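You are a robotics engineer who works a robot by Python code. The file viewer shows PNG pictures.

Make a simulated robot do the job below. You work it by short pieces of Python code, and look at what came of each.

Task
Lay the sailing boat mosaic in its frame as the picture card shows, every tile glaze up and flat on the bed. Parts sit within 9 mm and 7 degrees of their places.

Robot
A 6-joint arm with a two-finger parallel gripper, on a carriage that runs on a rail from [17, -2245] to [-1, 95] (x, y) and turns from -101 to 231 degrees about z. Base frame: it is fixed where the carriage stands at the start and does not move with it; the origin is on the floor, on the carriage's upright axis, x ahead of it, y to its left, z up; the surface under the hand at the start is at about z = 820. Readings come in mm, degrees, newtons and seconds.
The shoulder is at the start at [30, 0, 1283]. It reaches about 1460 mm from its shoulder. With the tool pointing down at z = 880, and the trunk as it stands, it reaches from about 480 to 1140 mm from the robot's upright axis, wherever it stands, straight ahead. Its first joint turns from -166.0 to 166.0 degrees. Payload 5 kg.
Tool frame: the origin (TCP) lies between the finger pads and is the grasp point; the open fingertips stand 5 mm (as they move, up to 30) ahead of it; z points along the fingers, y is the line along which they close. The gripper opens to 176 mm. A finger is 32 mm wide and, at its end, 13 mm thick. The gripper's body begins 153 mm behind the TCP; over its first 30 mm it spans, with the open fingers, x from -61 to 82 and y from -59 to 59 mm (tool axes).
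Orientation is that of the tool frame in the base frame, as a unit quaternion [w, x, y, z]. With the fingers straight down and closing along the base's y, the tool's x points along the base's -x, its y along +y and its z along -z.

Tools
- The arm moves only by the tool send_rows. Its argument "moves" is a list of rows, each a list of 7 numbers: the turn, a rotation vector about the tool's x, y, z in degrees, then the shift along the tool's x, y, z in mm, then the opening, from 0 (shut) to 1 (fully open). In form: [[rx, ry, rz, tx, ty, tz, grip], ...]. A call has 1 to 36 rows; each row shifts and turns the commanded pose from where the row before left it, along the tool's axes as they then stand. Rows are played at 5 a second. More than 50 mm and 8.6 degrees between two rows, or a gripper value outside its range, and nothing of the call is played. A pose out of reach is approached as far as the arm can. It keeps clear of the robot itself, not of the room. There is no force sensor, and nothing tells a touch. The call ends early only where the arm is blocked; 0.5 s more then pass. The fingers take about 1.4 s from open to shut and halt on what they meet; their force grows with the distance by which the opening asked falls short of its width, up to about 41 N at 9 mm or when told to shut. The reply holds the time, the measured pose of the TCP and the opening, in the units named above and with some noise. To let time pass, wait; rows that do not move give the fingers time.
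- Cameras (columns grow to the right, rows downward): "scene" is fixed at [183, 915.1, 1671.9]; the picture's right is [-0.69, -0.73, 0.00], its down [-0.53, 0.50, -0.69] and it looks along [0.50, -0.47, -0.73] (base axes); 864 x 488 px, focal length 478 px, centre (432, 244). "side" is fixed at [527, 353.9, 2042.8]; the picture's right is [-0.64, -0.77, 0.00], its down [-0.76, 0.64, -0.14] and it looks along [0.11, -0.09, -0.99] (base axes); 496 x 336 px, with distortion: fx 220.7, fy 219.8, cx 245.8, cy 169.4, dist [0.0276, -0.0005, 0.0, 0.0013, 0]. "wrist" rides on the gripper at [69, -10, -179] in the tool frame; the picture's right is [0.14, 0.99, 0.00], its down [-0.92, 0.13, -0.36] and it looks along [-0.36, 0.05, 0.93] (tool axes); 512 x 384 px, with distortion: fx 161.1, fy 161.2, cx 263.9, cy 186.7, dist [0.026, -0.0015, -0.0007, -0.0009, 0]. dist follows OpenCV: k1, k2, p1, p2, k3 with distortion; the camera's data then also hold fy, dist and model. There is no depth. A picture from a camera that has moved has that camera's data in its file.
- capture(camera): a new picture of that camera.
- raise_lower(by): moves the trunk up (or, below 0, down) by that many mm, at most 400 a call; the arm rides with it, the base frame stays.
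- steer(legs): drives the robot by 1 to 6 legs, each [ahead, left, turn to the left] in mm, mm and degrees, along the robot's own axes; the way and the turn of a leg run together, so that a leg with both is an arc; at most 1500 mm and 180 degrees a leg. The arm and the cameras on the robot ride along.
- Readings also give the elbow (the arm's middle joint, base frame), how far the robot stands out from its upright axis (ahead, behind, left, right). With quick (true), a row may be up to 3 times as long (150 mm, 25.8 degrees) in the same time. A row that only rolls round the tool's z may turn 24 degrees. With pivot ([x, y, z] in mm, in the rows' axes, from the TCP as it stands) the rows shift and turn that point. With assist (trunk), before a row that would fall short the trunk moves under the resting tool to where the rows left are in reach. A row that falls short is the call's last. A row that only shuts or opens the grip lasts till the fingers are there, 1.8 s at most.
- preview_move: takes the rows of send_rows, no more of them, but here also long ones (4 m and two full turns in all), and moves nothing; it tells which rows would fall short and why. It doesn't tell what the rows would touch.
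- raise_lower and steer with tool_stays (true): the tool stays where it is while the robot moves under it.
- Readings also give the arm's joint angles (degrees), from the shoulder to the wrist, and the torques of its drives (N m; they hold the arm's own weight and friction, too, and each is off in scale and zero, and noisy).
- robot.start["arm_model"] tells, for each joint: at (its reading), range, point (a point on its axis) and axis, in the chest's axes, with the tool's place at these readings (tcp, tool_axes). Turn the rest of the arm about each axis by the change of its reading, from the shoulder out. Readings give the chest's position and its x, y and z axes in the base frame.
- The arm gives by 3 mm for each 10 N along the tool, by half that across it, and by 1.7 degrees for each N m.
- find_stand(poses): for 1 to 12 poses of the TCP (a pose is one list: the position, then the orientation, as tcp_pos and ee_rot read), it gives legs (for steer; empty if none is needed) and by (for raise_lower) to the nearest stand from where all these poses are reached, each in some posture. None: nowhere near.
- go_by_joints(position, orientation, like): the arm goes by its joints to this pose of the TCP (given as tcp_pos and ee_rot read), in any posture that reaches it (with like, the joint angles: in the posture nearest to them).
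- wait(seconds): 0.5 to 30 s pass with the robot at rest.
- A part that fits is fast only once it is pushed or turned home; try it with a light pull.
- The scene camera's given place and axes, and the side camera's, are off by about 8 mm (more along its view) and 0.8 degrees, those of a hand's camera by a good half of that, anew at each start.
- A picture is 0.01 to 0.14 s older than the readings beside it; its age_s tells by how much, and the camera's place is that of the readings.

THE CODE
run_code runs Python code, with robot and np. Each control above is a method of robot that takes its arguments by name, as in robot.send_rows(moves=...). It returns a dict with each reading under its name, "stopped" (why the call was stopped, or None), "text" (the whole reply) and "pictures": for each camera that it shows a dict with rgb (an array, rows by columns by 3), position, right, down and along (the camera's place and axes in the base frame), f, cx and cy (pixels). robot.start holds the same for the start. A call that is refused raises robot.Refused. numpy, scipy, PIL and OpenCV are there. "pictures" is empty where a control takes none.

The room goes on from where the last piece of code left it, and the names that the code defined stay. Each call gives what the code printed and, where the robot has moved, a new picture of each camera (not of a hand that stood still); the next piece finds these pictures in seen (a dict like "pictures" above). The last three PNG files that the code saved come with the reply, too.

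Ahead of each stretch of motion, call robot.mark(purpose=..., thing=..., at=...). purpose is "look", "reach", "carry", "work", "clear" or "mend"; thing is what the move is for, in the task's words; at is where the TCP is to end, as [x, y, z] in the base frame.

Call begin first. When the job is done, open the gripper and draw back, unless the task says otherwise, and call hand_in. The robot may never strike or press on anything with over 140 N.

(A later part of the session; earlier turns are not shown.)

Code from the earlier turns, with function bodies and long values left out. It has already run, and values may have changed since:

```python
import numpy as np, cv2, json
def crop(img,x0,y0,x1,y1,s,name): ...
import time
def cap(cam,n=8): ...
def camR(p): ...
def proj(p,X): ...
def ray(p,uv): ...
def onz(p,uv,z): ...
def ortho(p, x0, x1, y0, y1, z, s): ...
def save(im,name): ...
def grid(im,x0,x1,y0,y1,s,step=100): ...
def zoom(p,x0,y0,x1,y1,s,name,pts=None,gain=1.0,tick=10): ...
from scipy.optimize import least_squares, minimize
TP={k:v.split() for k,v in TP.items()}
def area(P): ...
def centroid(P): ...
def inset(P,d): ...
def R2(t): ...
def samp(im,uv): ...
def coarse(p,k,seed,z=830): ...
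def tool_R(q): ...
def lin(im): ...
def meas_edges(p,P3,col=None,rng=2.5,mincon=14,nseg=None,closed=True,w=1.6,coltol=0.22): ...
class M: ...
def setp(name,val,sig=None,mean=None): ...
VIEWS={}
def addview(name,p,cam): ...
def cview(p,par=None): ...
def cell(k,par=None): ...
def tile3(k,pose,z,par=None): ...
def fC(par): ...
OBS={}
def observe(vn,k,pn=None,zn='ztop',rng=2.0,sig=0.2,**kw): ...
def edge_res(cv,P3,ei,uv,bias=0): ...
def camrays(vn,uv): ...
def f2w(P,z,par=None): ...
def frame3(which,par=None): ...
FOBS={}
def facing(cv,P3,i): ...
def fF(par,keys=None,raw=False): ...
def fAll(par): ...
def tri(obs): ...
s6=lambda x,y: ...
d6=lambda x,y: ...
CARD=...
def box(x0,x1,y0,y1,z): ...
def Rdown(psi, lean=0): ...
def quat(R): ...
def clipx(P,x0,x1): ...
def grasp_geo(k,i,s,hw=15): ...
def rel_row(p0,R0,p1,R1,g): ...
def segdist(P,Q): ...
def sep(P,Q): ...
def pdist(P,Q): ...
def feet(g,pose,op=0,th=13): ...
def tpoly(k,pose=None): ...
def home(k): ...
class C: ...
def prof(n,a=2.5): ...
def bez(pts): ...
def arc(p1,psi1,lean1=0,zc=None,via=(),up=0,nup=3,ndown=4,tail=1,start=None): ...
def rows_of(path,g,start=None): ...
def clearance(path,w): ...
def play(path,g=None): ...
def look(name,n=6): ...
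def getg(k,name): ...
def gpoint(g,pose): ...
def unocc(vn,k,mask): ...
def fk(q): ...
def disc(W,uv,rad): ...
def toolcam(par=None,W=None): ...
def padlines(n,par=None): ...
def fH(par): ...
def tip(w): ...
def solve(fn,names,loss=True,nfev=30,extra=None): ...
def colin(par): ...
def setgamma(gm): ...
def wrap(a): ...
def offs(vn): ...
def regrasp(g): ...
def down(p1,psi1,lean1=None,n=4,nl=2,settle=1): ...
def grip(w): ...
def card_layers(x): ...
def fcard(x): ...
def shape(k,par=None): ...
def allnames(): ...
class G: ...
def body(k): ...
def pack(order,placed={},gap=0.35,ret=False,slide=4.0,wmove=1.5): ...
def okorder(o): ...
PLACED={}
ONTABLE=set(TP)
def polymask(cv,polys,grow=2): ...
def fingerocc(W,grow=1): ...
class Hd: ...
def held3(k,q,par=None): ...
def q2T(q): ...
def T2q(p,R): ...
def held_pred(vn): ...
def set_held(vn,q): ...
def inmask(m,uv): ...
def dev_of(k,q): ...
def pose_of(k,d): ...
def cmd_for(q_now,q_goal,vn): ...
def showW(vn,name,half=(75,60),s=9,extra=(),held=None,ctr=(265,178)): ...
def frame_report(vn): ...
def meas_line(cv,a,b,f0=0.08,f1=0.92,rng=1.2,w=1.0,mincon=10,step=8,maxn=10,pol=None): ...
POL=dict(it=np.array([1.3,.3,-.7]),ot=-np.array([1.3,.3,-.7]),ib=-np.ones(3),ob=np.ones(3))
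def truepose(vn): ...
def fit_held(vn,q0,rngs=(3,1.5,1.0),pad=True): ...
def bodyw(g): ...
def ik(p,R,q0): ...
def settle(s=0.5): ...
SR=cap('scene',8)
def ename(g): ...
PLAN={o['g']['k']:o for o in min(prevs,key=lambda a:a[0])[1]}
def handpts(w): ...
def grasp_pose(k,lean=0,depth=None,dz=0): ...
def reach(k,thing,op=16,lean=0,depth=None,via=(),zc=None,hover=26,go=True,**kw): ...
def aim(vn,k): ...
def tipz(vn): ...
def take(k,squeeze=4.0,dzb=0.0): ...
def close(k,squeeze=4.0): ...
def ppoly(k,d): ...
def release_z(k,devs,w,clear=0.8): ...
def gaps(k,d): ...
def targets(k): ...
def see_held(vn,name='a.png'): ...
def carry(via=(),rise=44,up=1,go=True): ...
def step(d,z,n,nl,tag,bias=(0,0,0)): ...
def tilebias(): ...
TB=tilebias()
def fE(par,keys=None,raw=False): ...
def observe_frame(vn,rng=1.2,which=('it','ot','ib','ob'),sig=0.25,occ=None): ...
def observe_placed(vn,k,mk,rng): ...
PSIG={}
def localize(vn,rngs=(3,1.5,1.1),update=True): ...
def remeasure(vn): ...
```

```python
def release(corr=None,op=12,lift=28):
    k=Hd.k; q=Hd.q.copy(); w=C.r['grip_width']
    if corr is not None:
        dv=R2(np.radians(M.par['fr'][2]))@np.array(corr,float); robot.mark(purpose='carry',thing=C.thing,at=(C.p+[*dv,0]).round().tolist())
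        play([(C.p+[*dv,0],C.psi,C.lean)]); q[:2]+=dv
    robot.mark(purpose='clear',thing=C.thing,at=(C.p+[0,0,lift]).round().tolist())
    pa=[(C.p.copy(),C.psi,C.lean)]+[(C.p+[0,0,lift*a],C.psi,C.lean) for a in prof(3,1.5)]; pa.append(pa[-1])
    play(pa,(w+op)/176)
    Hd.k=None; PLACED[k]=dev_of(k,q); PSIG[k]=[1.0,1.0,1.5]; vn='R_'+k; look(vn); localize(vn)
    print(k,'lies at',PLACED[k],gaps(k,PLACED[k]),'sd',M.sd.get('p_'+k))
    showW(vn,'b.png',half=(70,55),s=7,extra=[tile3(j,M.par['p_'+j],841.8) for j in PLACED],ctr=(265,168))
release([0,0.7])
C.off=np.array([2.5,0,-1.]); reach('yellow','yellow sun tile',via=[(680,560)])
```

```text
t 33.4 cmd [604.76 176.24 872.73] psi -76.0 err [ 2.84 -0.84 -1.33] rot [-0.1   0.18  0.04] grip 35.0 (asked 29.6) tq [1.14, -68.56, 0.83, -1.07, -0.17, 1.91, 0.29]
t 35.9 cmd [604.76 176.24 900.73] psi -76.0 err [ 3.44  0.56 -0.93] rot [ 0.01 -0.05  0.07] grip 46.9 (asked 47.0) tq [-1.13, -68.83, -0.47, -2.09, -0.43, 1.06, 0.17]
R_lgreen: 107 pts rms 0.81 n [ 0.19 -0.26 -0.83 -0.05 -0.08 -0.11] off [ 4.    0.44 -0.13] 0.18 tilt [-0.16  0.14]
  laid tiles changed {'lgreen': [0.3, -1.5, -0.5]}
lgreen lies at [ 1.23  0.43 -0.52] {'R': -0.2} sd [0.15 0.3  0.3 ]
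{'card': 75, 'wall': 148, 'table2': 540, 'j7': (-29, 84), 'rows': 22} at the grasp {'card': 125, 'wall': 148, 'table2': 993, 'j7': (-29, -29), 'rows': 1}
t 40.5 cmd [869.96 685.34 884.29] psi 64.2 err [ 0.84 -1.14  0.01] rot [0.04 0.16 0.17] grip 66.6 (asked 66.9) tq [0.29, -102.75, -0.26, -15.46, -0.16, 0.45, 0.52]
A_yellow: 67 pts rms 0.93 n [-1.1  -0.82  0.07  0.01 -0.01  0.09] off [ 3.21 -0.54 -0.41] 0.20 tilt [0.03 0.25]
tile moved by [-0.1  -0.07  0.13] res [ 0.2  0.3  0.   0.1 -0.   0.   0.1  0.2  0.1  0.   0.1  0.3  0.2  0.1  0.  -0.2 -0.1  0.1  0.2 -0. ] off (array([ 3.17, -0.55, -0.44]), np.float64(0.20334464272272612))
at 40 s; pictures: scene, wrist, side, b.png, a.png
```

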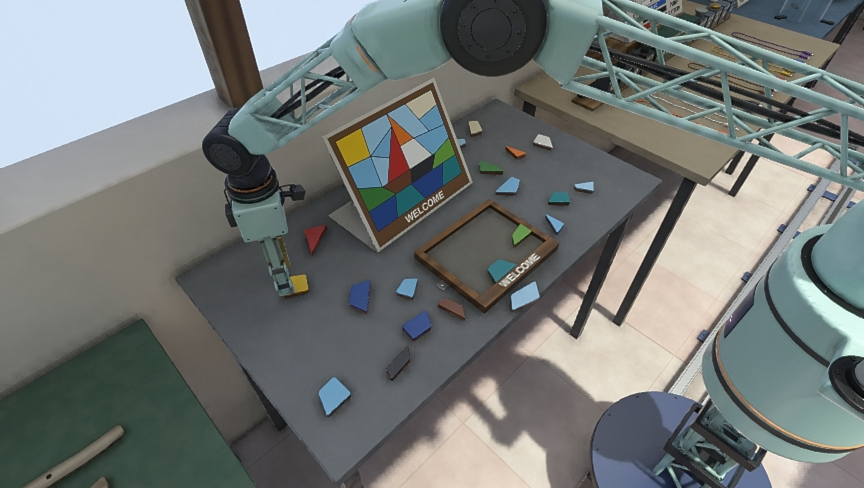

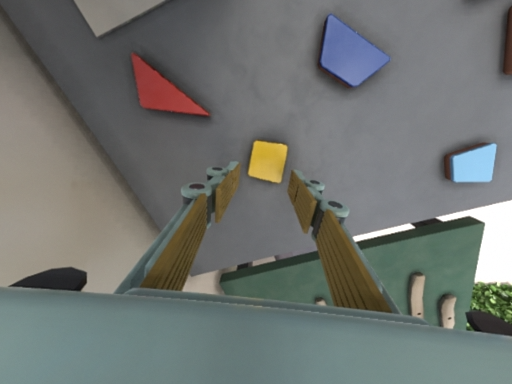

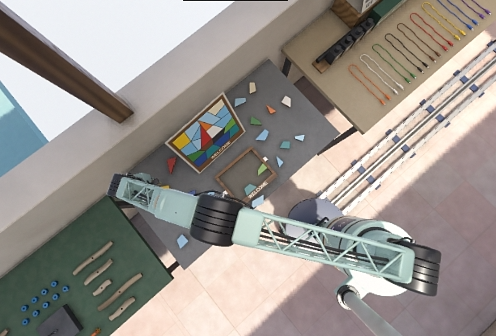

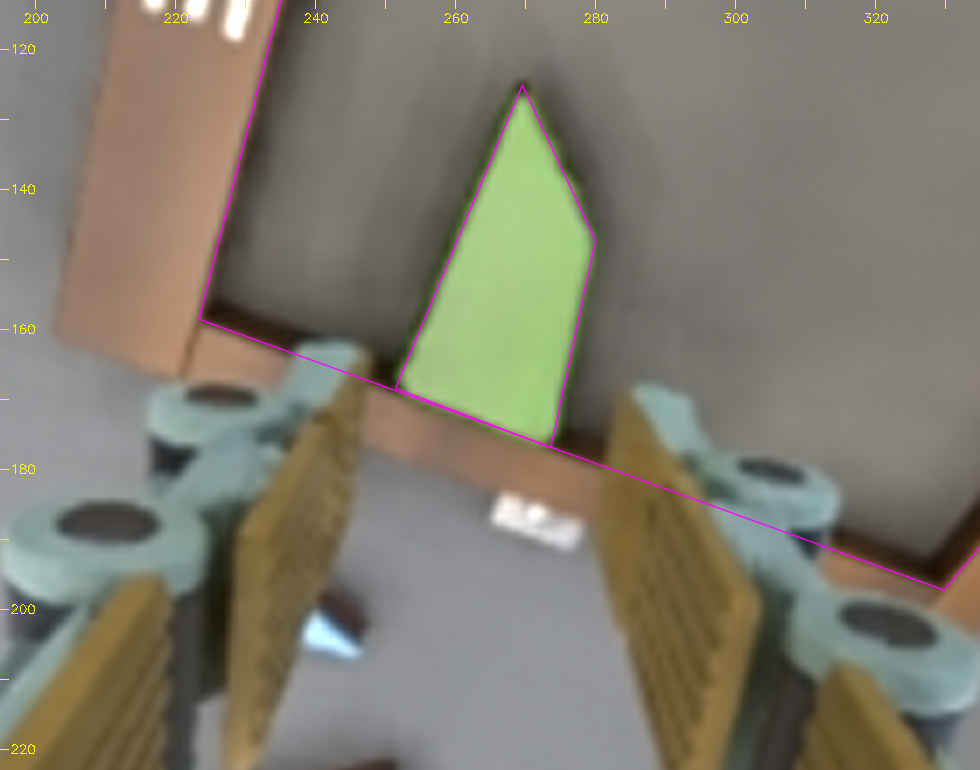

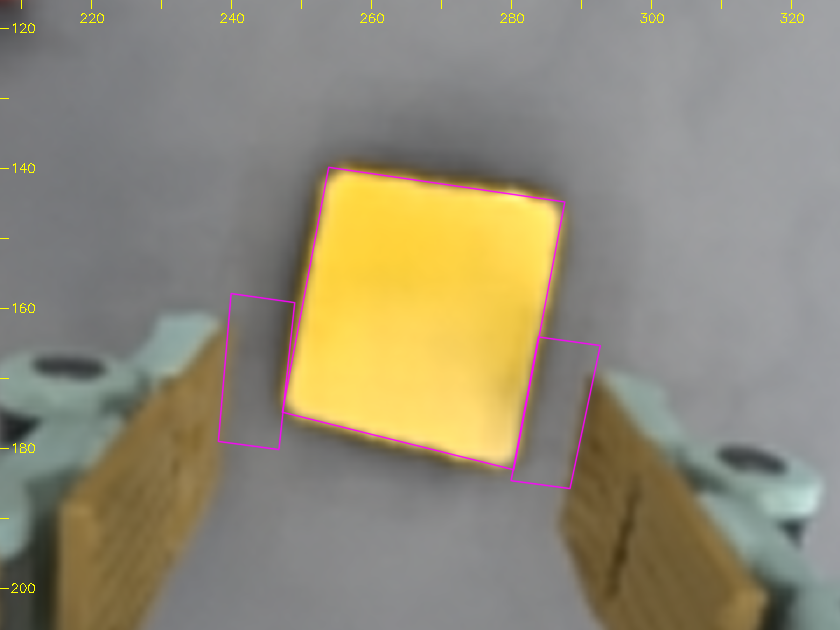

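```python
take('yellow',4.5,1.0)
C.offF=np.array([3.0,-0.5,0.])
carry(via=[(720,560)])
```

```text
t 41.5 cmd [869.15 685.84 858.73] psi 64.2 err [ 2.15  0.06 -0.73] rot [0.04 0.16 0.25] grip 66.6 (asked 66.9) tq [-1.6, -104.51, -0.14, -16.63, -0.46, 0.17, 0.27]
B_yellow: 54 pts rms 1.05 n [ 0.53 -1.42 -1.77 -0.14 -0.03  0.08] off [ 3.07 -0.77 -1.05] 0.19 tilt [0.19 0.18]
at the grasp: error (tool axes) [ 0.29 -0.13 -0.39] yaw -0.01 depth 4.11
t 42.3 cmd [869.15 685.84 858.73] psi 64.2 err [ 2.15 -0.04 -0.33] rot [0.19 0.12 0.25] grip 51.0 (asked 45.4) tq [-0.56, -101.59, -0.29, -16.77, -0.29, 0.31, 0.31]
width model 50.86 read 51.0
shifted by [0.31 0.16 0.07] held 14 pts, edges [0.02, 0.06, 0.01, -0.0] rms 0.10 sd [0.12 0.1  0.25] pad [-0.14 -0.07] depth 3.76
entry clearances {'yellow': 2.8, 'navyL': 2.2, 'cream': 2.8, 'skyR': 2.8, 'tealR': 2.0, 'skyTL': 2.8, 'navyM': 2.2, 'black': 2.8, 'skypar': 2.8, 'dgreen': 2.8, 'brown': 2.8, 'skypent': 2.2, 'white': 2.8, 'skyL': 2.4, 'orange': 2.8, 'red': 2.8, 'skytri': 2.8, 'skyslim': 2.4}
final [-0.95  0.95 -0.  ] {'L': 0.5, 'T': 0.3} entry [ 1.4 -1.5  0. ] {'L': 2.8, 'T': 2.8} pushes {'lgreen': [0.0, 1.4, 0.4]}
release z 848.5023521529229
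{'card': 68, 'wall': 149, 'table2': 720, 'j7': (-29, 111), 'rows': 24}
t 47.2 cmd [698.47 355.46 886.04] psi -89.9 err [ 1.63  0.44 -1.24] rot [-0.16  0.16  0.17] grip 51.0 (asked 45.4) tq [-1.82, -80.02, 0.65, -8.15, -0.15, 0.43, 0.38]
H_yellow: 121 pts rms 1.34 n [-0.24 -0.93 -1.76 -0.1   0.21 -0.01] off [ 3.86  0.34 -1.09] 0.21 tilt [-0.2  -0.03]
  laid tiles changed {'tealM': [0.6, -0.2, 0.0]}
slip [-0.15  0.37  0.22] held 14 pts, edges [0.27, 0.05, 0.29, -0.04] rms 0.14 sd [0.14 0.09 0.26] pad [-0.23 -0.29]
dev [ 0.01 -0.96  0.12] gaps {'L': 1.3, 'T': 2.1} top z 858.58 release z 848.5 tilt [-0.06  0.18]
at 47 s; pictures: scene, wrist, side, a.png
```

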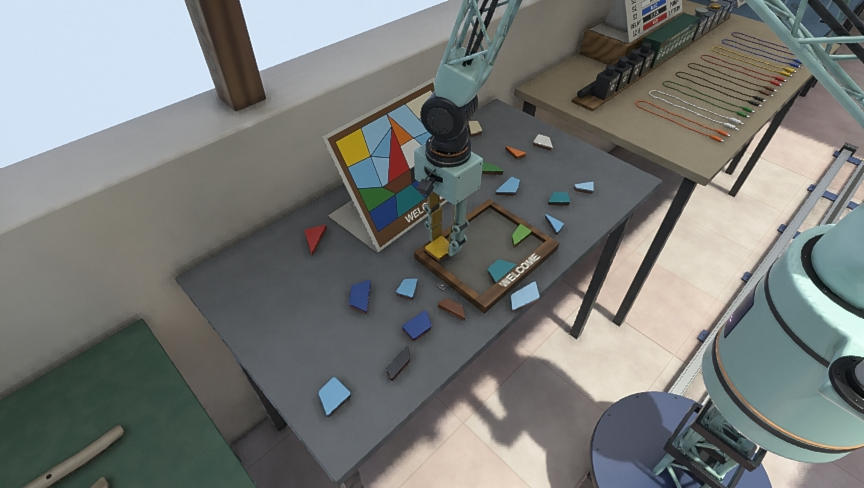

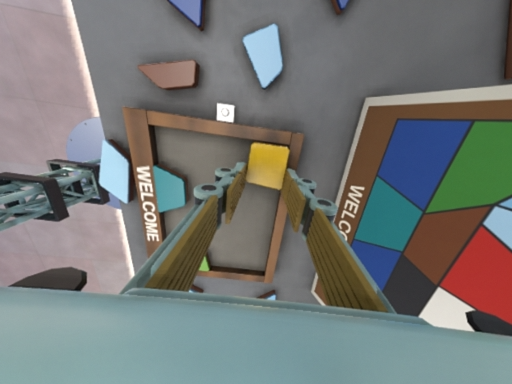

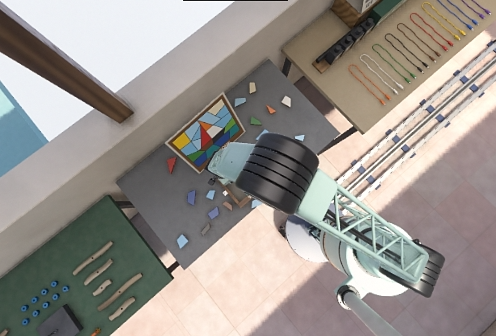

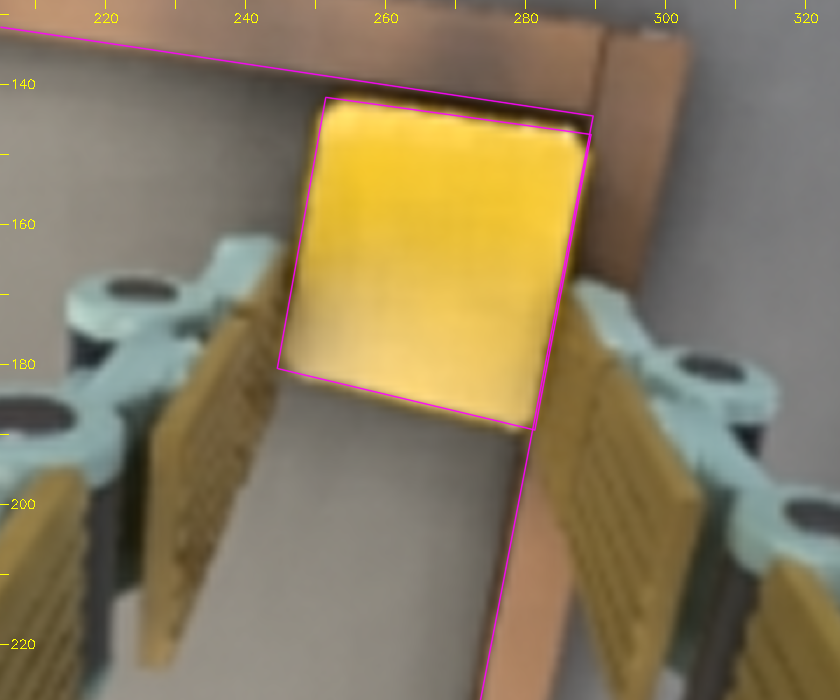

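```python
G.ins=0.5
def globalfit():
    global TB
    t=time.time(); r=solve(fAll,allnames(),nfev=3); TB=tilebias()
    print(round(time.time()-t,1),round(r.std(),2),[(n,M.par[n]) for n in('c_wrist','ztop','zwall','zbed','ztab','frs','fr')],M.par['scale'].round(4).tolist(),M.par['inset'])
    for k in PLACED: M.par['p_'+k]=pose_of(k,PLACED[k])
globalfit(); remeasure('H_yellow')
dd=step(Hd.e,Hd.z,3,2,'I',bias=(0,0,0.8))
```

```text
3.5 0.81 [('c_wrist', array([ 0.94,  1.08,  3.23, -0.31, -0.34, -0.18])), ('ztop', array([831.75])), ('zwall', array([842.11])), ('zbed', array([830.11])), ('ztab', array([819.37])), ('frs', array([241.54, 181.77,  15.87,  15.39,  15.51,  27.15])), ('fr', array([639.24, 279.18, -89.62]))] [0.9938] [0.54]
H_yellow: 123 pts rms 1.06 n [-0.49 -0.26 -1.49 -0.04  0.18  0.05] off [ 3.73  0.04 -0.97] 0.20 tilt [-0.18 -0.05]
dev [ 0.24 -0.78  0.08] {'L': 1.5, 'T': 2.0} 858.7178383539128
step [-0.76 -1.16 -9.42] -0.15
t 48.4 cmd [697.71 354.31 876.62] psi -90.1 err [ 2.79 -1.01 -1.92] rot [-0.16  0.16  0.4 ] grip 51.0 (asked 45.4) tq [-0.09, -78.91, -0.67, -7.44, -0.33, 0.35, 0.48]
I_yellow: 134 pts rms 1.30 n [-1.74 -0.38  0.68 -0.    0.16 -0.01] off [ 4.11 -0.46 -1.72] 0.42 tilt [-0.19  0.03]
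slip [-0.   -0.17  0.  ] held 14 pts, edges [0.27, 0.11, 0.28, 0.04] rms 0.11 sd [0.13 0.09 0.26] pad [-0.2  -0.25]
dev [ 2.06 -1.18  0.11] gaps {'L': 3.3, 'T': 2.3} top z 848.54 release z 848.5 tilt [-0.05  0.25]
missed by [0.66 0.32 0.11] 0.04
at 48 s; pictures: scene, wrist, side, a.png
```

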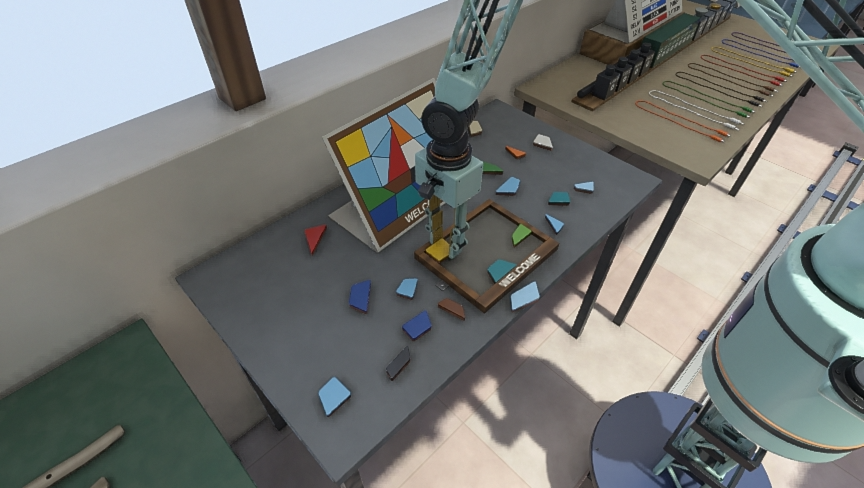

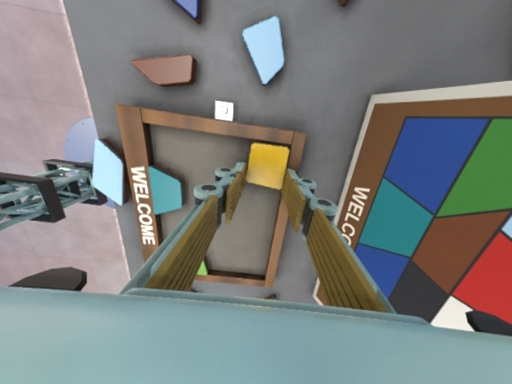

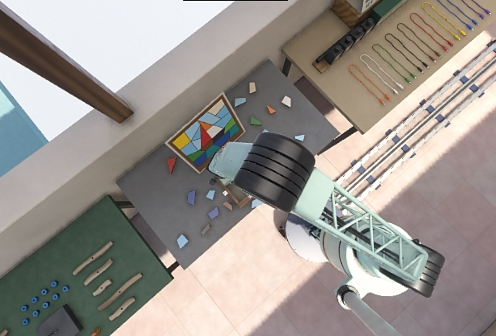

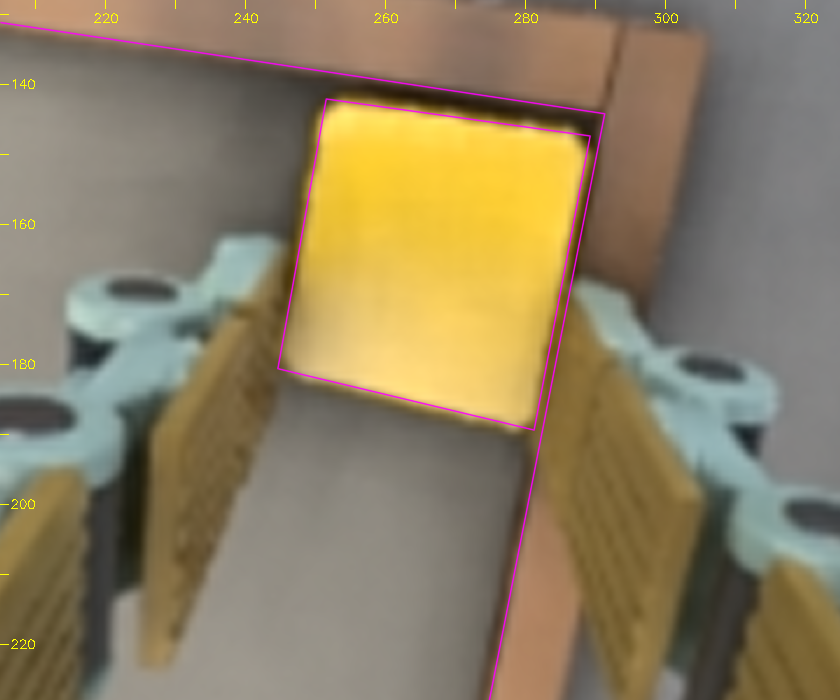

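```python
dd=step(Hd.d+[-0.9,0.8,0],Hd.z,2,2,'J')
```

```text
step [ 2.84  3.93 -0.04] -0.21
t 49.3 cmd [700.56 358.24 876.58] psi -90.3 err [ 1.14 -2.14 -1.98] rot [0.08 0.24 0.45] grip 51.0 (asked 45.4) tq [0.69, -81.15, 0.64, -9.16, -0.59, -0.48, 0.71]
J_yellow: 115 pts rms 0.96 n [-2.26  0.59 -0.47 -0.05  0.12  0.01] off [ 3.51 -1.22 -1.5 ] 0.46 tilt [0.02 0.03]
slip [-0.04 -0.14  0.1 ] held 14 pts, edges [0.18, 0.08, 0.19, 0.0] rms 0.10 sd [0.13 0.09 0.27] pad [-0.21 -0.35]
dev [-0.93  1.09  0.07] gaps {'L': 0.4, 'T': 0.1} top z 848.78 release z 848.5 tilt [0.15 0.25]
missed by [ 0.91 -0.66  0.07] 0.28
at 49 s; pictures: scene, wrist, side, a.png
```

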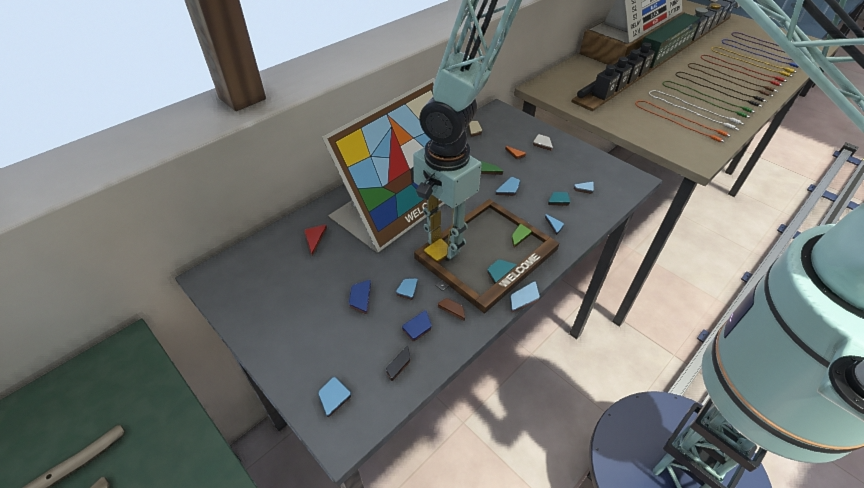

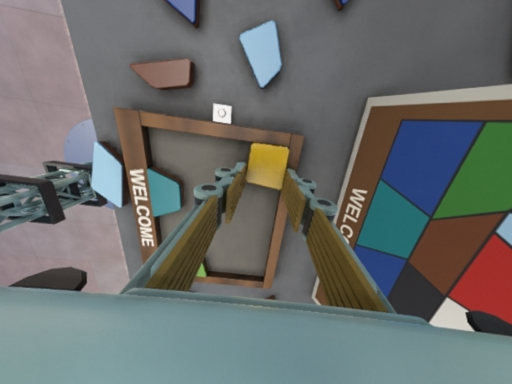

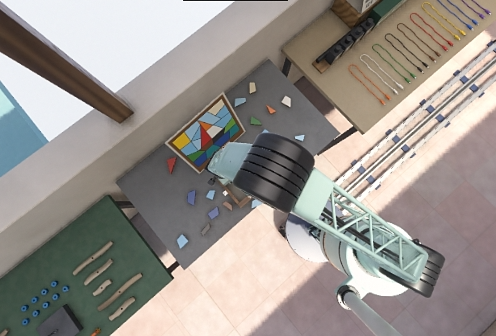

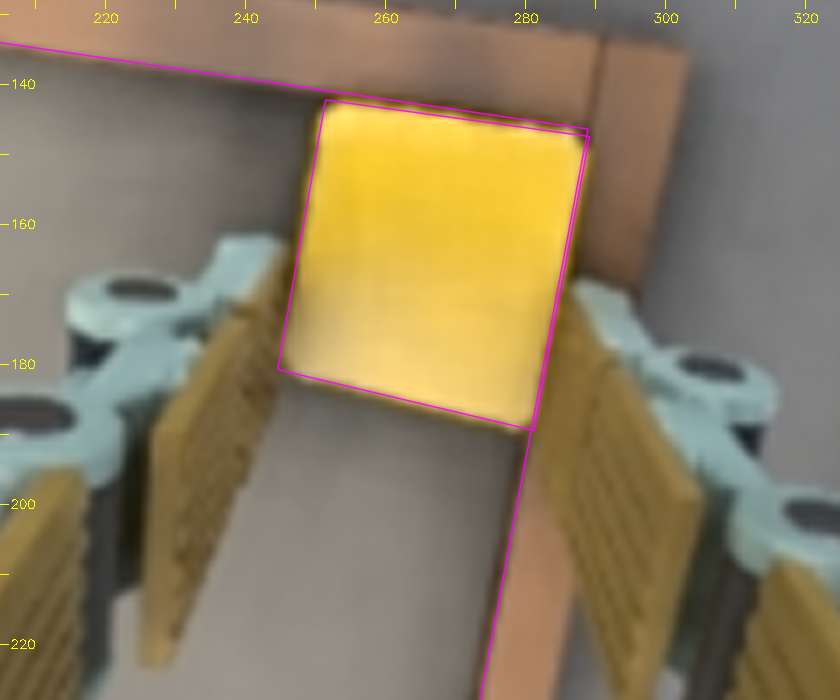

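```python
G.W,G.H=241.3,181.3
def release(op=12,lift=28):
    k=Hd.k; q=Hd.q.copy(); w=C.r['grip_width']
    robot.mark(purpose='clear',thing=C.thing,at=(C.p+[0,0,lift]).round().tolist())
    pa=[(C.p+[0,0,z],C.psi,C.lean) for z in(0.15,0.3,0.8)]+[(C.p+[0,0,1+(lift-1)*a],C.psi,C.lean) for a in prof(3,1.5)]; pa.append(pa[-1])
    play(pa,(w+op)/176)
    Hd.k=None; PLACED[k]=dev_of(k,q); PSIG[k]=[1.0,1.0,1.5]; vn='R_'+k; look(vn); localize(vn)
    print(k,'lies at',PLACED[k],gaps(k,PLACED[k]),'sd',M.sd.get('p_'+k))
    showW(vn,'b.png',half=(70,55),s=7,extra=[tile3(j,M.par['p_'+j],841.8) for j in PLACED],ctr=(265,168))
release()
for k in PLAN: PLAN[k]['g']['wb']=bodyw(PLAN[k]['g'])
C.off=np.array([3,-0.5,-0.5]); reach('navyL','navy water tile, left')
```

```text
t 51.3 cmd [700.56 358.24 904.58] psi -90.3 err [ 0.54 -1.84 -2.08] rot [-0.32 -0.16  0.37] grip 62.8 (asked 63.0) tq [-2.0, -75.25, -0.59, -9.26, -0.35, 0.09, 0.19]
R_yellow: 149 pts rms 1.00 n [-0.44 -0.76  1.3  -0.19  0.11 -0.06] off [ 3.97 -2.16 -1.4 ] 0.42 tilt [-0.39 -0.27]
  laid tiles changed {'yellow': [0.8, -0.2, 0.3]}
yellow lies at [-0.15  0.94  0.38] {'L': 0.7, 'T': -0.2} sd [0.16 0.17 0.46]
{'card': 86, 'wall': 338, 'table2': 733, 'j7': (112, 134), 'rows': 10} at the grasp {'card': 176, 'wall': 442, 'table2': 894, 'j7': (134, 134), 'rows': 1}
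t 53.6 cmd [589.55 544.67 883.74] psi -94.7 err [ 0.35 -1.97 -1.14] rot [ 0.07 -0.25  0.53] grip 56.6 (asked 57.0) tq [-0.87, -77.88, 1.6, -6.01, -0.29, 0.19, 0.48]
A_navyL: 88 pts rms 1.64 n [ 1.01  0.67 -0.04 -0.14  0.07  0.1 ] off [ 1.88 -1.03 -1.64] 0.50 tilt [-0.2  -0.33]
tile moved by [ 0.04  0.06 -0.17] res [-0.1 -0.2 -0.4 -0.7 -0.8 -0.4 -0.4 -0.4 -0.3 -0.3 -0.2 -0.3 -0.2 -0.3 -0.4 -1.  -1.1 -1.1 -1.2] off (array([ 1.88, -1.02, -1.64]), np.float64(0.49881861441622277))
at 54 s; pictures: scene, wrist, side, b.png, a.png
```

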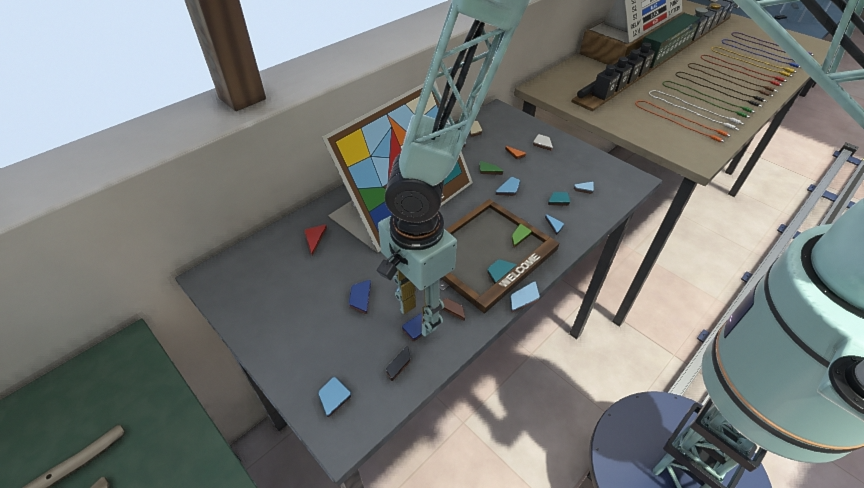

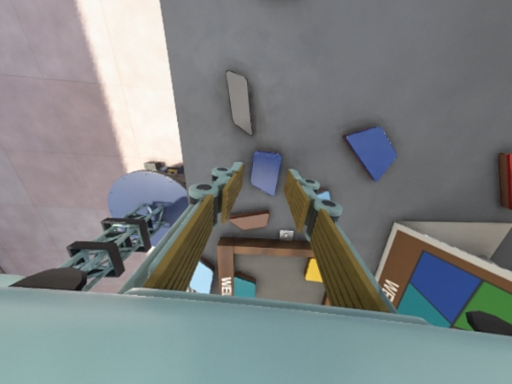

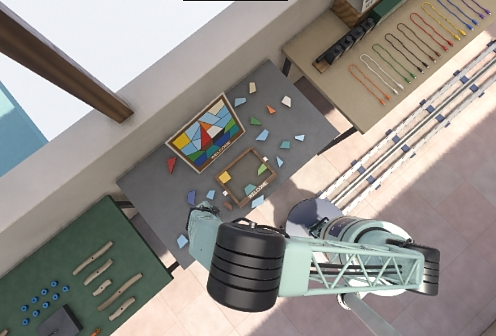

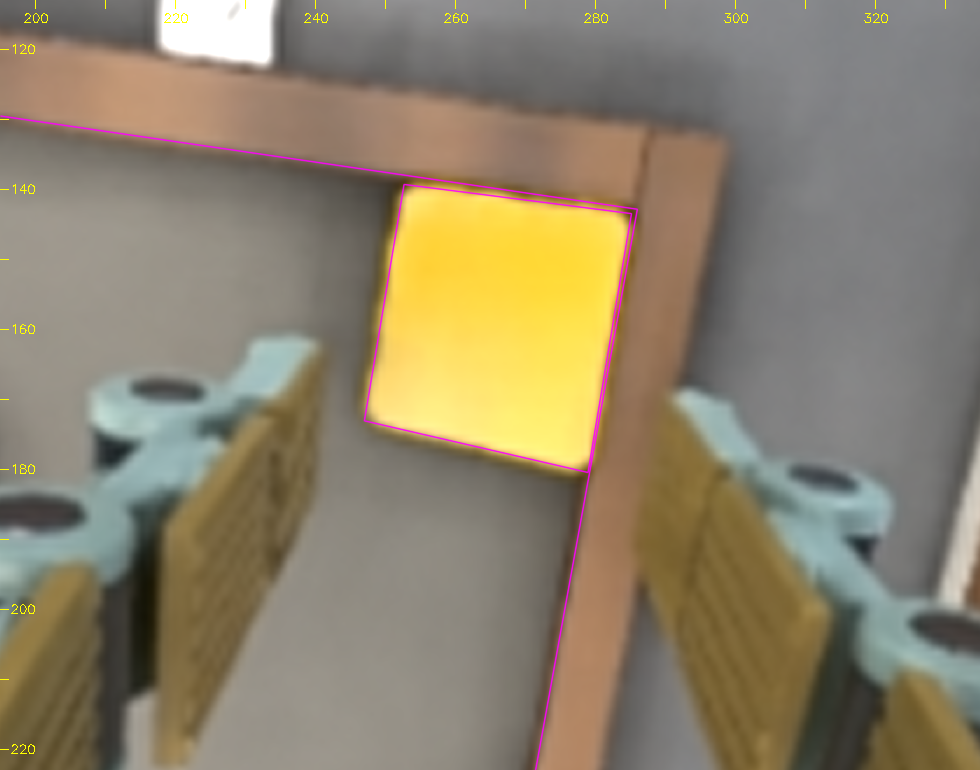

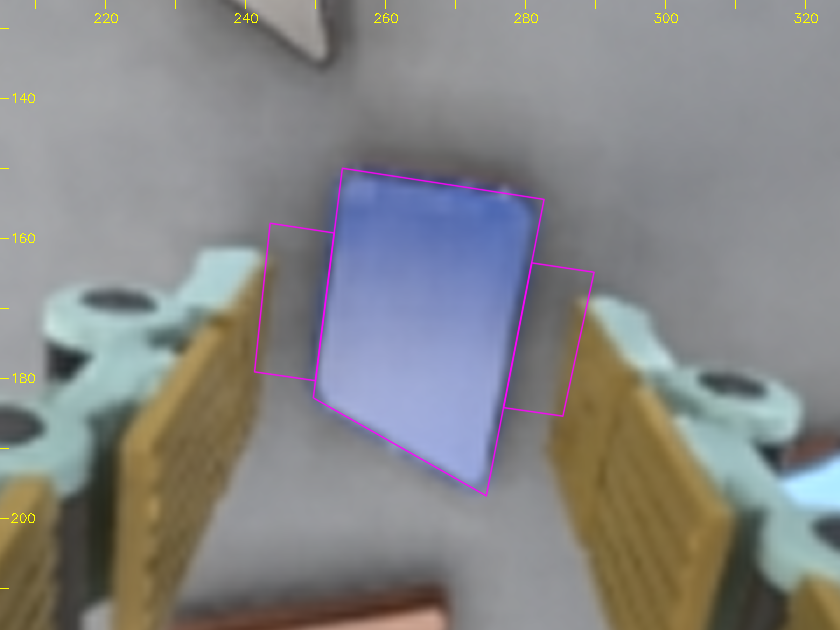

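```python
def chroma(im): return im-im.mean(-1,keepdims=True)
import collections
for vn in('A_navyL','H_yellow','R2','G1','A_yellow','R1'):
    W=VIEWS[vn]; cv=cview(W); mk=fingerocc(W,2)
    cv2_=dict(cv); cv2_['img']=128+1.0*chroma(cv['img'])+0.15*(cv['img'].mean(-1,keepdims=True)-128)
    for k in TP:
        if (vn,k) not in OBS or k in('white','black'): continue
        P=tile3(k,M.par['t_'+k],M.par['ztop'][0]); o=[]
        for c in(cv,cv2_):
            e=[a for a in meas_edges(c,P,rng=1.5,coltol=.9,w=1.8 if c is cv2_ else 1.6,mincon=8) if not inmask(mk,a[1])]
            if not e: o.append(None); continue
            ei=np.array([a[0] for a in e]); r=edge_res(cv,P,ei,camrays(vn,np.array([a[1] for a in e])))
            o.append([round(float(r[ei==i].mean()),1) if (ei==i).any() else None for i in range(len(P))])
        print(vn,k.ljust(8),'facing',[round(float(facing(cv,P,i)),1) for i in range(len(P))],'lum',o[0],'chroma',o[1])
```

```text
A_navyL brown    facing [-0.7, -0.7, -0.1, 0.6] lum [-0.1, -0.2, -1.0, -0.3] chroma [0.4, 0.1, -0.2, -0.3]
A_navyL navyL    facing [0.2, -0.0, -0.4, -0.1] lum [-0.4, -0.3, -0.3, -1.1] chroma [0.2, 0.4, 0.4, -0.4]
A_navyL navyM    facing [-0.8, -0.5, 0.2, 0.3] lum [-0.2, 0.1, -0.1, -0.2] chroma [-0.2, 0.1, 0.4, 0.5]
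H_yellow skypar   facing [0.7, 0.8, -0.8, -1.1] lum [0.2, 0.2, 0.0, 0.3] chroma [0.5, 0.4, 0.0, 0.3]
H_yellow skyR     facing [0.1, -0.1, -0.4, 0.1] lum [0.1, -0.1, 0.0, -0.1] chroma [0.4, 0.2, 0.3, 0.2]
H_yellow brown    facing [-0.3, 0.2, 0.4, -0.3] lum [-0.2, -0.3, -0.4, -1.2] chroma [0.6, -0.1, -0.3, -0.2]
H_yellow navyL    facing [-0.6, -0.6, 0.1, 0.4] lum [None, None, -0.2, -0.5] chroma [None, None, 0.7, 1.0]
R2 skypar   facing [0.3, 0.2, -0.4, -0.4] lum [0.0, 0.1, 0.1, 0.1] chroma [0.1, 0.1, 0.1, 0.2]
R2 brown    facing [0.3, 0.4, -0.1, -0.5] lum [-0.3, -0.3, None, -0.4] chroma [-0.1, -0.2, None, 0.0]
R2 navyL    facing [-1.0, -0.1, 0.7, -0.1] lum [-0.2, -0.5, -0.2, -0.5] chroma [0.2, 0.2, 0.3, 0.2]
G1 skyslim  facing [0.4, -0.2, -0.5, -0.3] lum [0.1, 0.0, 0.1, 0.1] chroma [0.6, 0.1, 0.2, 0.2]
G1 orange   facing [-0.6, 0.6, 0.1] lum [0.1, 0.1, 0.2] chroma [0.1, 0.7, 0.5]
G1 cream    facing [1.4, 1.0, -1.2, -1.4] lum [None, 0.2, None, None] chroma [None, 0.2, None, None]
G1 tealM    facing [-0.4, -0.2, 0.2, -0.0] lum [-0.1, -0.3, -0.1, -0.3] chroma [0.4, -0.0, 0.1, 0.1]
A_yellow yellow   facing [0.1, -0.0, -0.3, -0.2] lum [0.2, 0.1, 0.1, 0.1] chroma [0.4, 0.2, 0.3, 0.3]
A_yellow skyL     facing [0.9, -0.4, -1.2, 0.6] lum [-0.0, 0.1, 0.0, 0.1] chroma [None, 0.1, 0.1, 0.7]
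A_yellow red      facing [0.2, -0.7, 0.0] lum [0.1, 0.1, 0.1] chroma [0.8, 0.2, 0.4]
A_yellow navyM    facing [0.3, 0.4, -0.1, -0.5] lum [-1.0, -0.4, -0.3, -0.8] chroma [-0.3, 1.0, 0.6, 0.4]
R1 brown    facing [0.6, 0.8, -0.1, -0.9] lum [-0.2, -0.2, -0.5, -0.4] chroma [-0.2, -0.2, 0.1, 0.1]
R1 navyL    facing [-1.3, -0.1, 1.0, -0.0] lum [None, -0.3, -0.1, -0.2] chroma [None, 0.1, 0.6, 0.3]
at 54 s; pictures: none, as the robot has not moved
```

```python
def fit_held(vn,q0,rngs=(2.5,1.5,1.2),pad=True):
    k=Hd.k; g=Hd.g; W=VIEWS[vn]; cv=cview(W); q=np.array(q0,float); p,R,_=truepose(vn); w=W['w']; B=np.c_[body(k),np.zeros(len(TP[k]))]
    cc_=dict(cv); cc_['img']=128+chroma(cv['img'])+0.15*(cv['img'].mean(-1,keepdims=True)-128)
    def padres(x):
        a,Ra=q2T(x); Y=((B@Ra.T+a)-p)@R
        if g['i'] is None: return np.array([(Y[:,1].max()+Y[:,1].min())/2/0.4])
        i=g['i']; j=(i+1)%len(B); e=Y[j]-Y[i]; y0=Y[i,1]-Y[i,0]*e[1]/e[0]
        return np.array([(abs(y0)-(g['wb'] if g['par'] else w)/2)/0.25,np.degrees(np.arctan(e[1]/e[0]))/0.4])
    for rng in rngs:
        e=[a+(0,) for a in meas_edges(cv,held3(k,q),rng=rng,coltol=0.9,w=1.4)]
        if k not in('white','black','cream'): e+=[a+(1,) for a in meas_edges(cc_,held3(k,q),rng=rng,coltol=0.9,w=1.8,mincon=10)]
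        X=(onz(cv,np.array([a[1] for a in e]),q[3])-p)@R; ok=~((abs(X[:,0])<22)&(abs(X[:,1])>w/2-3.5))
        e=[a for a,o in zip(e,ok) if o]
        ei=np.array([a[0] for a in e]); uv=np.array([a[1] for a in e]); con=np.array([a[2] for a in e]); md=np.array([a[3] for a in e]); d=camrays(vn,uv)
        full=lambda x:np.r_[x[:3],q0[3:]]
        def f(x): return np.r_[(edge_res(cv,held3(k,full(x)),ei,d)-x[3+md])/(np.where(md,.33,.25)*np.sqrt(1+(np.where(md,15,30)/con)**2)),(x[:3]-q0[:3])/[5,5,8],(x[3]-TB[k])/0.2,(x[4]-0.3)/0.2,padres(full(x))*(1 if pad else 1e-3)]
        s=least_squares(f,np.r_[q[:3],0,0],loss='soft_l1',f_scale=2); q=full(s.x)
    r=edge_res(cv,held3(k,q),ei,d)-s.x[3+md]; Hd.pts=uv[md==0]; Hd.sd=np.sqrt(np.diag(np.linalg.inv(s.jac.T@s.jac)))
    Hd.info=f"held {len(r)} pts, edges {[round(float(r[ei==i].mean()),2) if (ei==i).any() else None for i in range(len(TP[k]))]} bias {s.x[3:]} rms {r.std():.2f} pad {padres(q)*[.25,.4][:len(padres(q))]}"
    return q
take('navyL',4.5,1.0)
C.offF=np.array([2.5,-1.0,-0.5])
carry()
```

```text
t 54.7 cmd [590.7  545.25 859.88] psi -95.3 err [ 1.   -1.65 -1.68] rot [-0.08 -0.08  0.15] grip 56.6 (asked 57.0) tq [0.31, -80.37, 0.99, -6.7, -0.23, 0.16, 0.26]
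B_navyL: 87 pts rms 1.69 n [-0.47  0.19  0.24 -0.06  0.04 -0.03] off [ 2.87 -1.16 -1.  ] 0.09 tilt [-0.15 -0.07]
at the grasp: error (tool axes) [ 0.02  0.95 -1.64] yaw -0.41 depth 2.86
correcting
t 55.3 cmd [589.75 545.31 858.24] psi -95.3 err [-0.75 -2.21 -0.54] rot [-0.17 -0.15  0.15] grip 56.6 (asked 57.0) tq [-0.11, -78.47, 0.03, -6.23, -0.47, 0.24, 0.17]
B_navyL: 86 pts rms 1.50 n [ 0.64 -0.62 -0.34 -0.05  0.08 -0.06] off [ 2.12 -1.6  -1.44] 0.09 tilt [-0.2  -0.22]
depth 4.94
t 56.2 cmd [589.75 545.31 858.24] psi -95.3 err [-0.65 -2.21 -0.64] rot [-0.01 -0.16  0.15] grip 41.4 (asked 35.5) tq [-0.94, -78.91, 0.29, -5.43, -0.18, 0.09, 0.28]
width model 41.0 read 41.4
shifted by [-0.63 -0.04 -0.24] held 24 pts, edges [0.0, -0.09, -0.01, -0.21] bias [-0.43  0.24] rms 0.19 pad [ 0.06 -0.16] depth 5.09
entry clearances {'navyL': 2.3, 'cream': 2.8, 'skyR': 2.8, 'tealR': 1.7, 'skyTL': 2.8, 'navyM': 1.8, 'black': 2.8, 'skypar': 2.8, 'dgreen': 2.8, 'brown': 2.8, 'skypent': 2.2, 'white': 2.7, 'skyL': 2.7, 'orange': 2.4, 'red': 2.8, 'skytri': 2.8, 'skyslim': 2.2}
final [ 1.18 -0.8  -0.  ] {'tealM': 0.8, 'L': 2.3, 'B': 0.3} entry [1.18 3.2  0.  ] {'tealM': 2.3, 'L': 2.3, 'B': 4.3} pushes {'lgreen': [0.0, 1.0, 0.4]}
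release z 850.1104447957242
{'card': 185, 'wall': 441, 'table2': 732, 'j7': (117, 134), 'rows': 10}
t 58.4 cmd [570.43 368.31 885.11] psi -89.9 err [ 2.47 -0.91 -0.91] rot [-0.    0.16  0.2 ] grip 41.4 (asked 35.5) tq [-1.06, -70.55, 0.16, -4.65, 0.11, 0.18, 0.18]
H_navyL: 99 pts rms 1.16 n [-0.46  0.16  1.03 -0.06  0.13 -0.01] off [ 3.66 -1.57 -1.16] 0.26 tilt [-0.1   0.12]
  laid tiles changed {'tealM': [0.7, 0.8, 0.2], 'yellow': [0.2, 0.6, -0.0]}
slip [-0.14 -0.23 -0.22] held 19 pts, edges [0.12, -0.11, 0.12, -0.22] bias [-0.01  0.31] rms 0.36 pad [0.2  0.06]
dev [ 2.    4.24 -0.03] gaps {'tealM': 2.2, 'L': 3.1, 'B': 5.4} top z 859.03 release z 850.11 tilt [0.05 0.39]
at 58 s; pictures: scene, wrist, side, a.png
```

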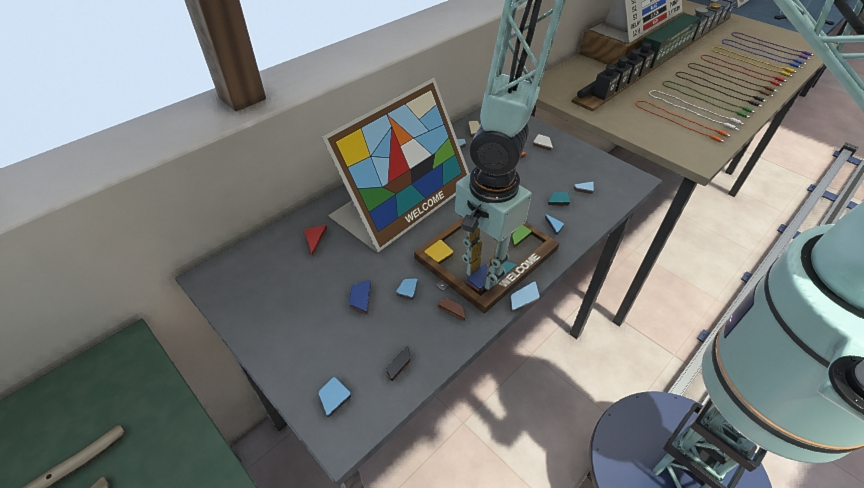

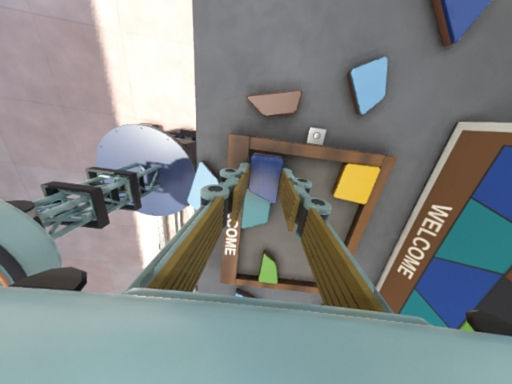

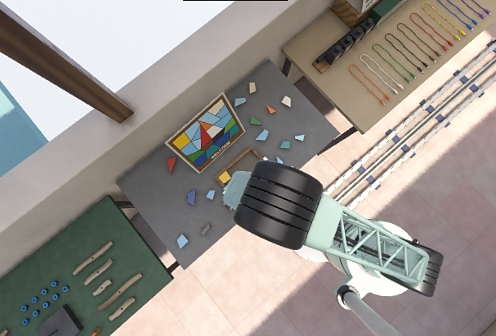

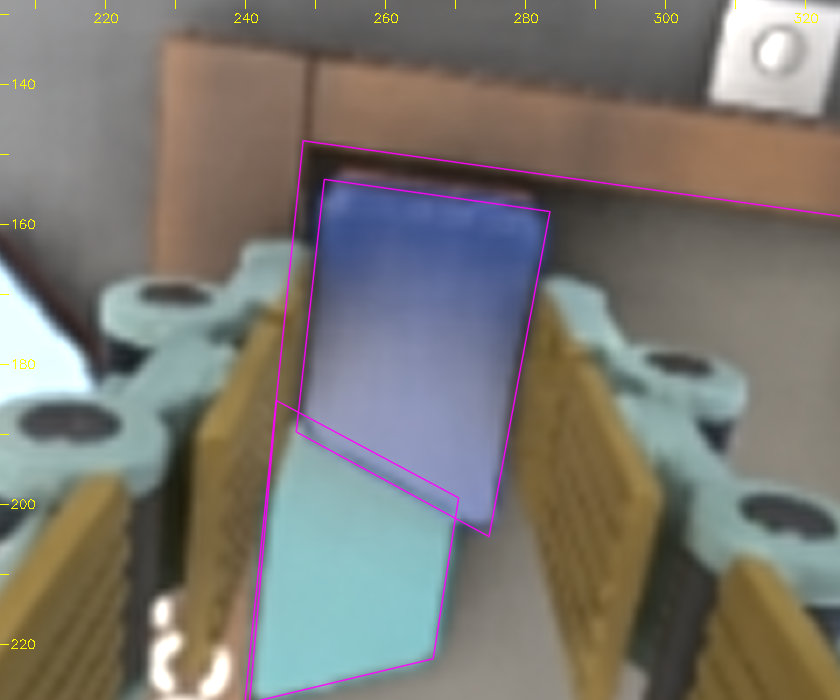

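```python
def observe_placed(vn,k,mk,rng):
    W=VIEWS[vn]; cv=cview(W); fr=M.par['fr']; P3=tile3(k,M.par['p_'+k],M.par['zpl'][0]); OBS.pop((vn,k),None)
    c=(P3-cv['position'])@cv['R'].T
    if (c[:,2]<30).any() or (np.hypot(c[:,0],c[:,1])/c[:,2]>2.0).any(): return
    col=None
    if mk is not None:
        c3=P3.mean(0); uv=proj(cv,np.vstack([c3]+[c3+f*(P3-c3) for f in(.35,.65)])); ok=~inmask(mk,uv)&(uv.min(1)>0)
        if ok.sum()<2: return
        col=np.median(samp(cv['img'],uv[ok]),0)
    e=meas_edges(cv,P3,col=col,rng=rng,coltol=0.5 if mk is not None else 0.22)
    if not e: return
    ei=np.array([a[0] for a in e]); uv=np.array([a[1] for a in e]); con=np.array([a[2] for a in e])
    U=(onz(cv,uv,842.3)[:,:2]-fr[:2])@R2(np.radians(fr[2])); ok=(abs(U[:,0])<G.W/2-4.5)&(abs(U[:,1])<G.H/2-4.5)
    if mk is not None: ok&=~inmask(mk,uv)
    for j in W['laid']:
        if j!=k: P=ppoly(j,PLACED[j]).astype(np.float32); ok&=np.array([cv2.pointPolygonTest(P,(float(a),float(b)),True)<-4.5 for a,b in U])
    if ok.sum()>=2: OBS[vn,k]=('p_'+k,'zpl',ei[ok],uv[ok],(0.35 if TB[k]<-0.1 else 0.25)*np.sqrt(1+(30/con[ok])**2))
def newepoch(k,d,sig):
    for a in [a for a in OBS if a[1]==k and OBS[a][0][0]=='p']: del OBS[a]
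    PLACED[k]=np.array(d,float); setp('p_'+k,pose_of(k,PLACED[k]),sig)
def localize(vn,rngs=(3,1.5,1.1)):
    W=VIEWS[vn]; setp('n_'+vn,np.zeros(6),[.9,.9,.9,.13,.13,.15]); fm=fingerocc(W,2); W['laid']=list(PLACED)
    for rng in rngs:
        cv=cview(W); mk=fm.copy()
        if Hd.k: P=held3(Hd.k,held_pred(vn)); mk|=polymask(cv,[np.vstack([P,P-[0,0,12]])],3)
        mt=mk|polymask(cv,[CARD,np.vstack([frame3('ot'),frame3('ob')])],2); W['mk']=mk
        for k in ONTABLE:
            if k!=Hd.k and np.linalg.norm(M.par['t_'+k][:2]-W['cmd'][0][:2])<420: observe(vn,k,rng=rng); unocc(vn,k,mt)
        if np.linalg.norm(M.par['fr'][:2]-W['cmd'][0][:2])<200:
            for k in PLACED: observe_placed(vn,k,mk,rng)
        mp=polymask(cv,[tile3(k,M.par['p_'+k],z) for k in PLACED for z in(842,830)],4)|mk
        observe_frame(vn,rng,which=('ot','ob'),occ=lambda u:inmask(mk,u),sig=0.2); observe_frame(vn,rng,which=('it','ib'),occ=lambda u:inmask(mp,u),sig=0.2)
        k0=[a for a in OBS if a[0]==vn]; kf=[a for a in FOBS if a[0]==vn]; pk=[a[1] for a in k0 if OBS[a][0][0]=='p']
        ke=k0+[a for a in OBS if a[0]!=vn and a[1] in pk and OBS[a][0][0]=='p']
        fn=lambda par:np.concatenate([fE(par,ke)]+([fF(par,kf)] if kf else []))
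        r=solve(fn,['n_'+vn]+['p_'+k for k in pk],nfev=4)
    o=offs(vn); W['pts']=[u for a in k0 for u in OBS[a][3]]+[u for a in kf for u in FOBS[a][1]]; ch={}
    print(f"{vn}: {len(W['pts'])} pts rms {r.std():.2f} n {M.par['n_'+vn]} off {o[0]} {o[1]:.2f} tilt {o[2][:2]}")
    for k in pk:
        d=dev_of(k,M.par['p_'+k])
        if abs(d-PLACED[k]).max()>0.3: ch[k]=(d-PLACED[k]).round(1).tolist()
        PLACED[k]=d
    if ch: print('  laid tiles changed',ch)
def scene_look(vn):
    p=cap('scene',6); addview(vn,p,'scene'); p['laid']=list(PLACED)
    for k in PLACED: observe_placed(vn,k,None,1.2)
    return p
def globalfit(n=3):
    global TB
    t=time.time(); r=solve(fAll,allnames()+['zpl']+['p_'+k for k in PLACED],nfev=n); TB=tilebias()
    print(round(time.time()-t,1),round(r.std(),2),[(n,M.par[n]) for n in('c_wrist','ztop','zwall','zbed','ztab','zpl','frs','fr')],M.par['scale'].round(4).tolist(),M.par['inset'])
    for k in PLACED: PLACED[k]=dev_of(k,M.par['p_'+k])
    print({k:v.round(1).tolist() for k,v in PLACED.items()})
print(PLACED)
newepoch('tealM',[0,-1,0],[.8,.5,1]); newepoch('lgreen',[1,0.8,-.2],[.5,.8,1]); newepoch('yellow',[-.8,1,0],[.5,.4,1]); setp('zpl',842.4,1.0)
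SR['cam']='scene'; addview('SR',SR,'scene'); SR['laid']=['tealM']; observe_placed('SR','tealM',None,1.2)
seq=[('R1',1,None),('R2',1,None),('H_lgreen',1,1),('I_lgreen',1,1),('R_lgreen',2,None),('H_yellow',2,1),('J_yellow',2,1),('R_yellow',3,None),('H_navyL',3,1)]
for it in range(2):
    for vn,n,h in seq:
        W=VIEWS[vn]; W['laid']=['tealM','lgreen','yellow'][:n]; mk=fingerocc(W,2)
        if h: mk[125:212,240:295]=1
        for k in W['laid']: observe_placed(vn,k,mk,1.5)
    globalfit()
ks=[a for a in OBS if OBS[a][0][0]=='p']
for a,r in zip(ks,fE(M.par,ks,raw=True)): print(a,{int(i):round(float(r[OBS[a][2]==i].mean()),2) for i in set(OBS[a][2])})
```

```text
{'tealM': array([ 1.24, -1.14,  0.38]), 'lgreen': array([ 1.39,  0.67, -0.41]), 'yellow': array([0.05, 1.51, 0.34])}
4.1 0.89 [('c_wrist', array([ 0.87,  0.96,  3.48, -0.34, -0.31, -0.19])), ('ztop', array([831.47])), ('zwall', array([841.89])), ('zbed', array([829.9])), ('ztab', array([818.94])), ('zpl', array([843.36])), ('frs', array([241.52, 181.55,  15.7 ,  15.39,  15.5 ,  27.32])), ('fr', array([639.38, 279.19, -89.6 ]))] [0.9977] [0.69]
{'tealM': [-0.2, -1.3, 0.3], 'lgreen': [0.7, 0.5, -0.5], 'yellow': [-0.7, 0.9, 0.3]}
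3.4 0.87 [('c_wrist', array([ 0.86,  0.95,  3.47, -0.34, -0.31, -0.19])), ('ztop', array([831.46])), ('zwall', array([841.9])), ('zbed', array([829.91])), ('ztab', array([818.96])), ('zpl', array([843.35])), ('frs', array([241.56, 181.55,  15.69,  15.4 ,  15.5 ,  27.32])), ('fr', array([639.38, 279.22, -89.6 ]))] [0.9987] [0.74]
{'tealM': [-0.2, -1.2, 0.3], 'lgreen': [0.7, 0.5, -0.6], 'yellow': [-0.6, 0.9, 0.3]}
('SR', 'tealM') {0: -0.13, 2: 0.26, 3: 0.12}
('R1', 'tealM') {0: -0.17, 2: -0.16, 3: -0.18}
('R2', 'tealM') {0: -0.15, 2: -0.29, 3: -0.28}
('H_lgreen', 'tealM') {2: -0.13, 3: -0.25}
('I_lgreen', 'tealM') {2: -0.19, 3: -0.18}
('R_lgreen', 'tealM') {2: -0.28, 3: -0.29}
('R_lgreen', 'lgreen') {0: -0.04, 1: -0.06, 3: -0.19}
('H_yellow', 'tealM') {0: -0.18}
('J_yellow', 'tealM') {0: -0.19}
('R_yellow', 'tealM') {0: -0.16}
('R_yellow', 'yellow') {1: 0.07, 2: 0.11}
('H_navyL', 'tealM') {2: 0.19, 3: -0.11}
('H_navyL', 'lgreen') {0: 0.07, 1: -0.06, 3: 0.05}
('H_navyL', 'yellow') {1: 0.18, 2: 0.18}
at 58 s; pictures: none, as the robot has not moved
```

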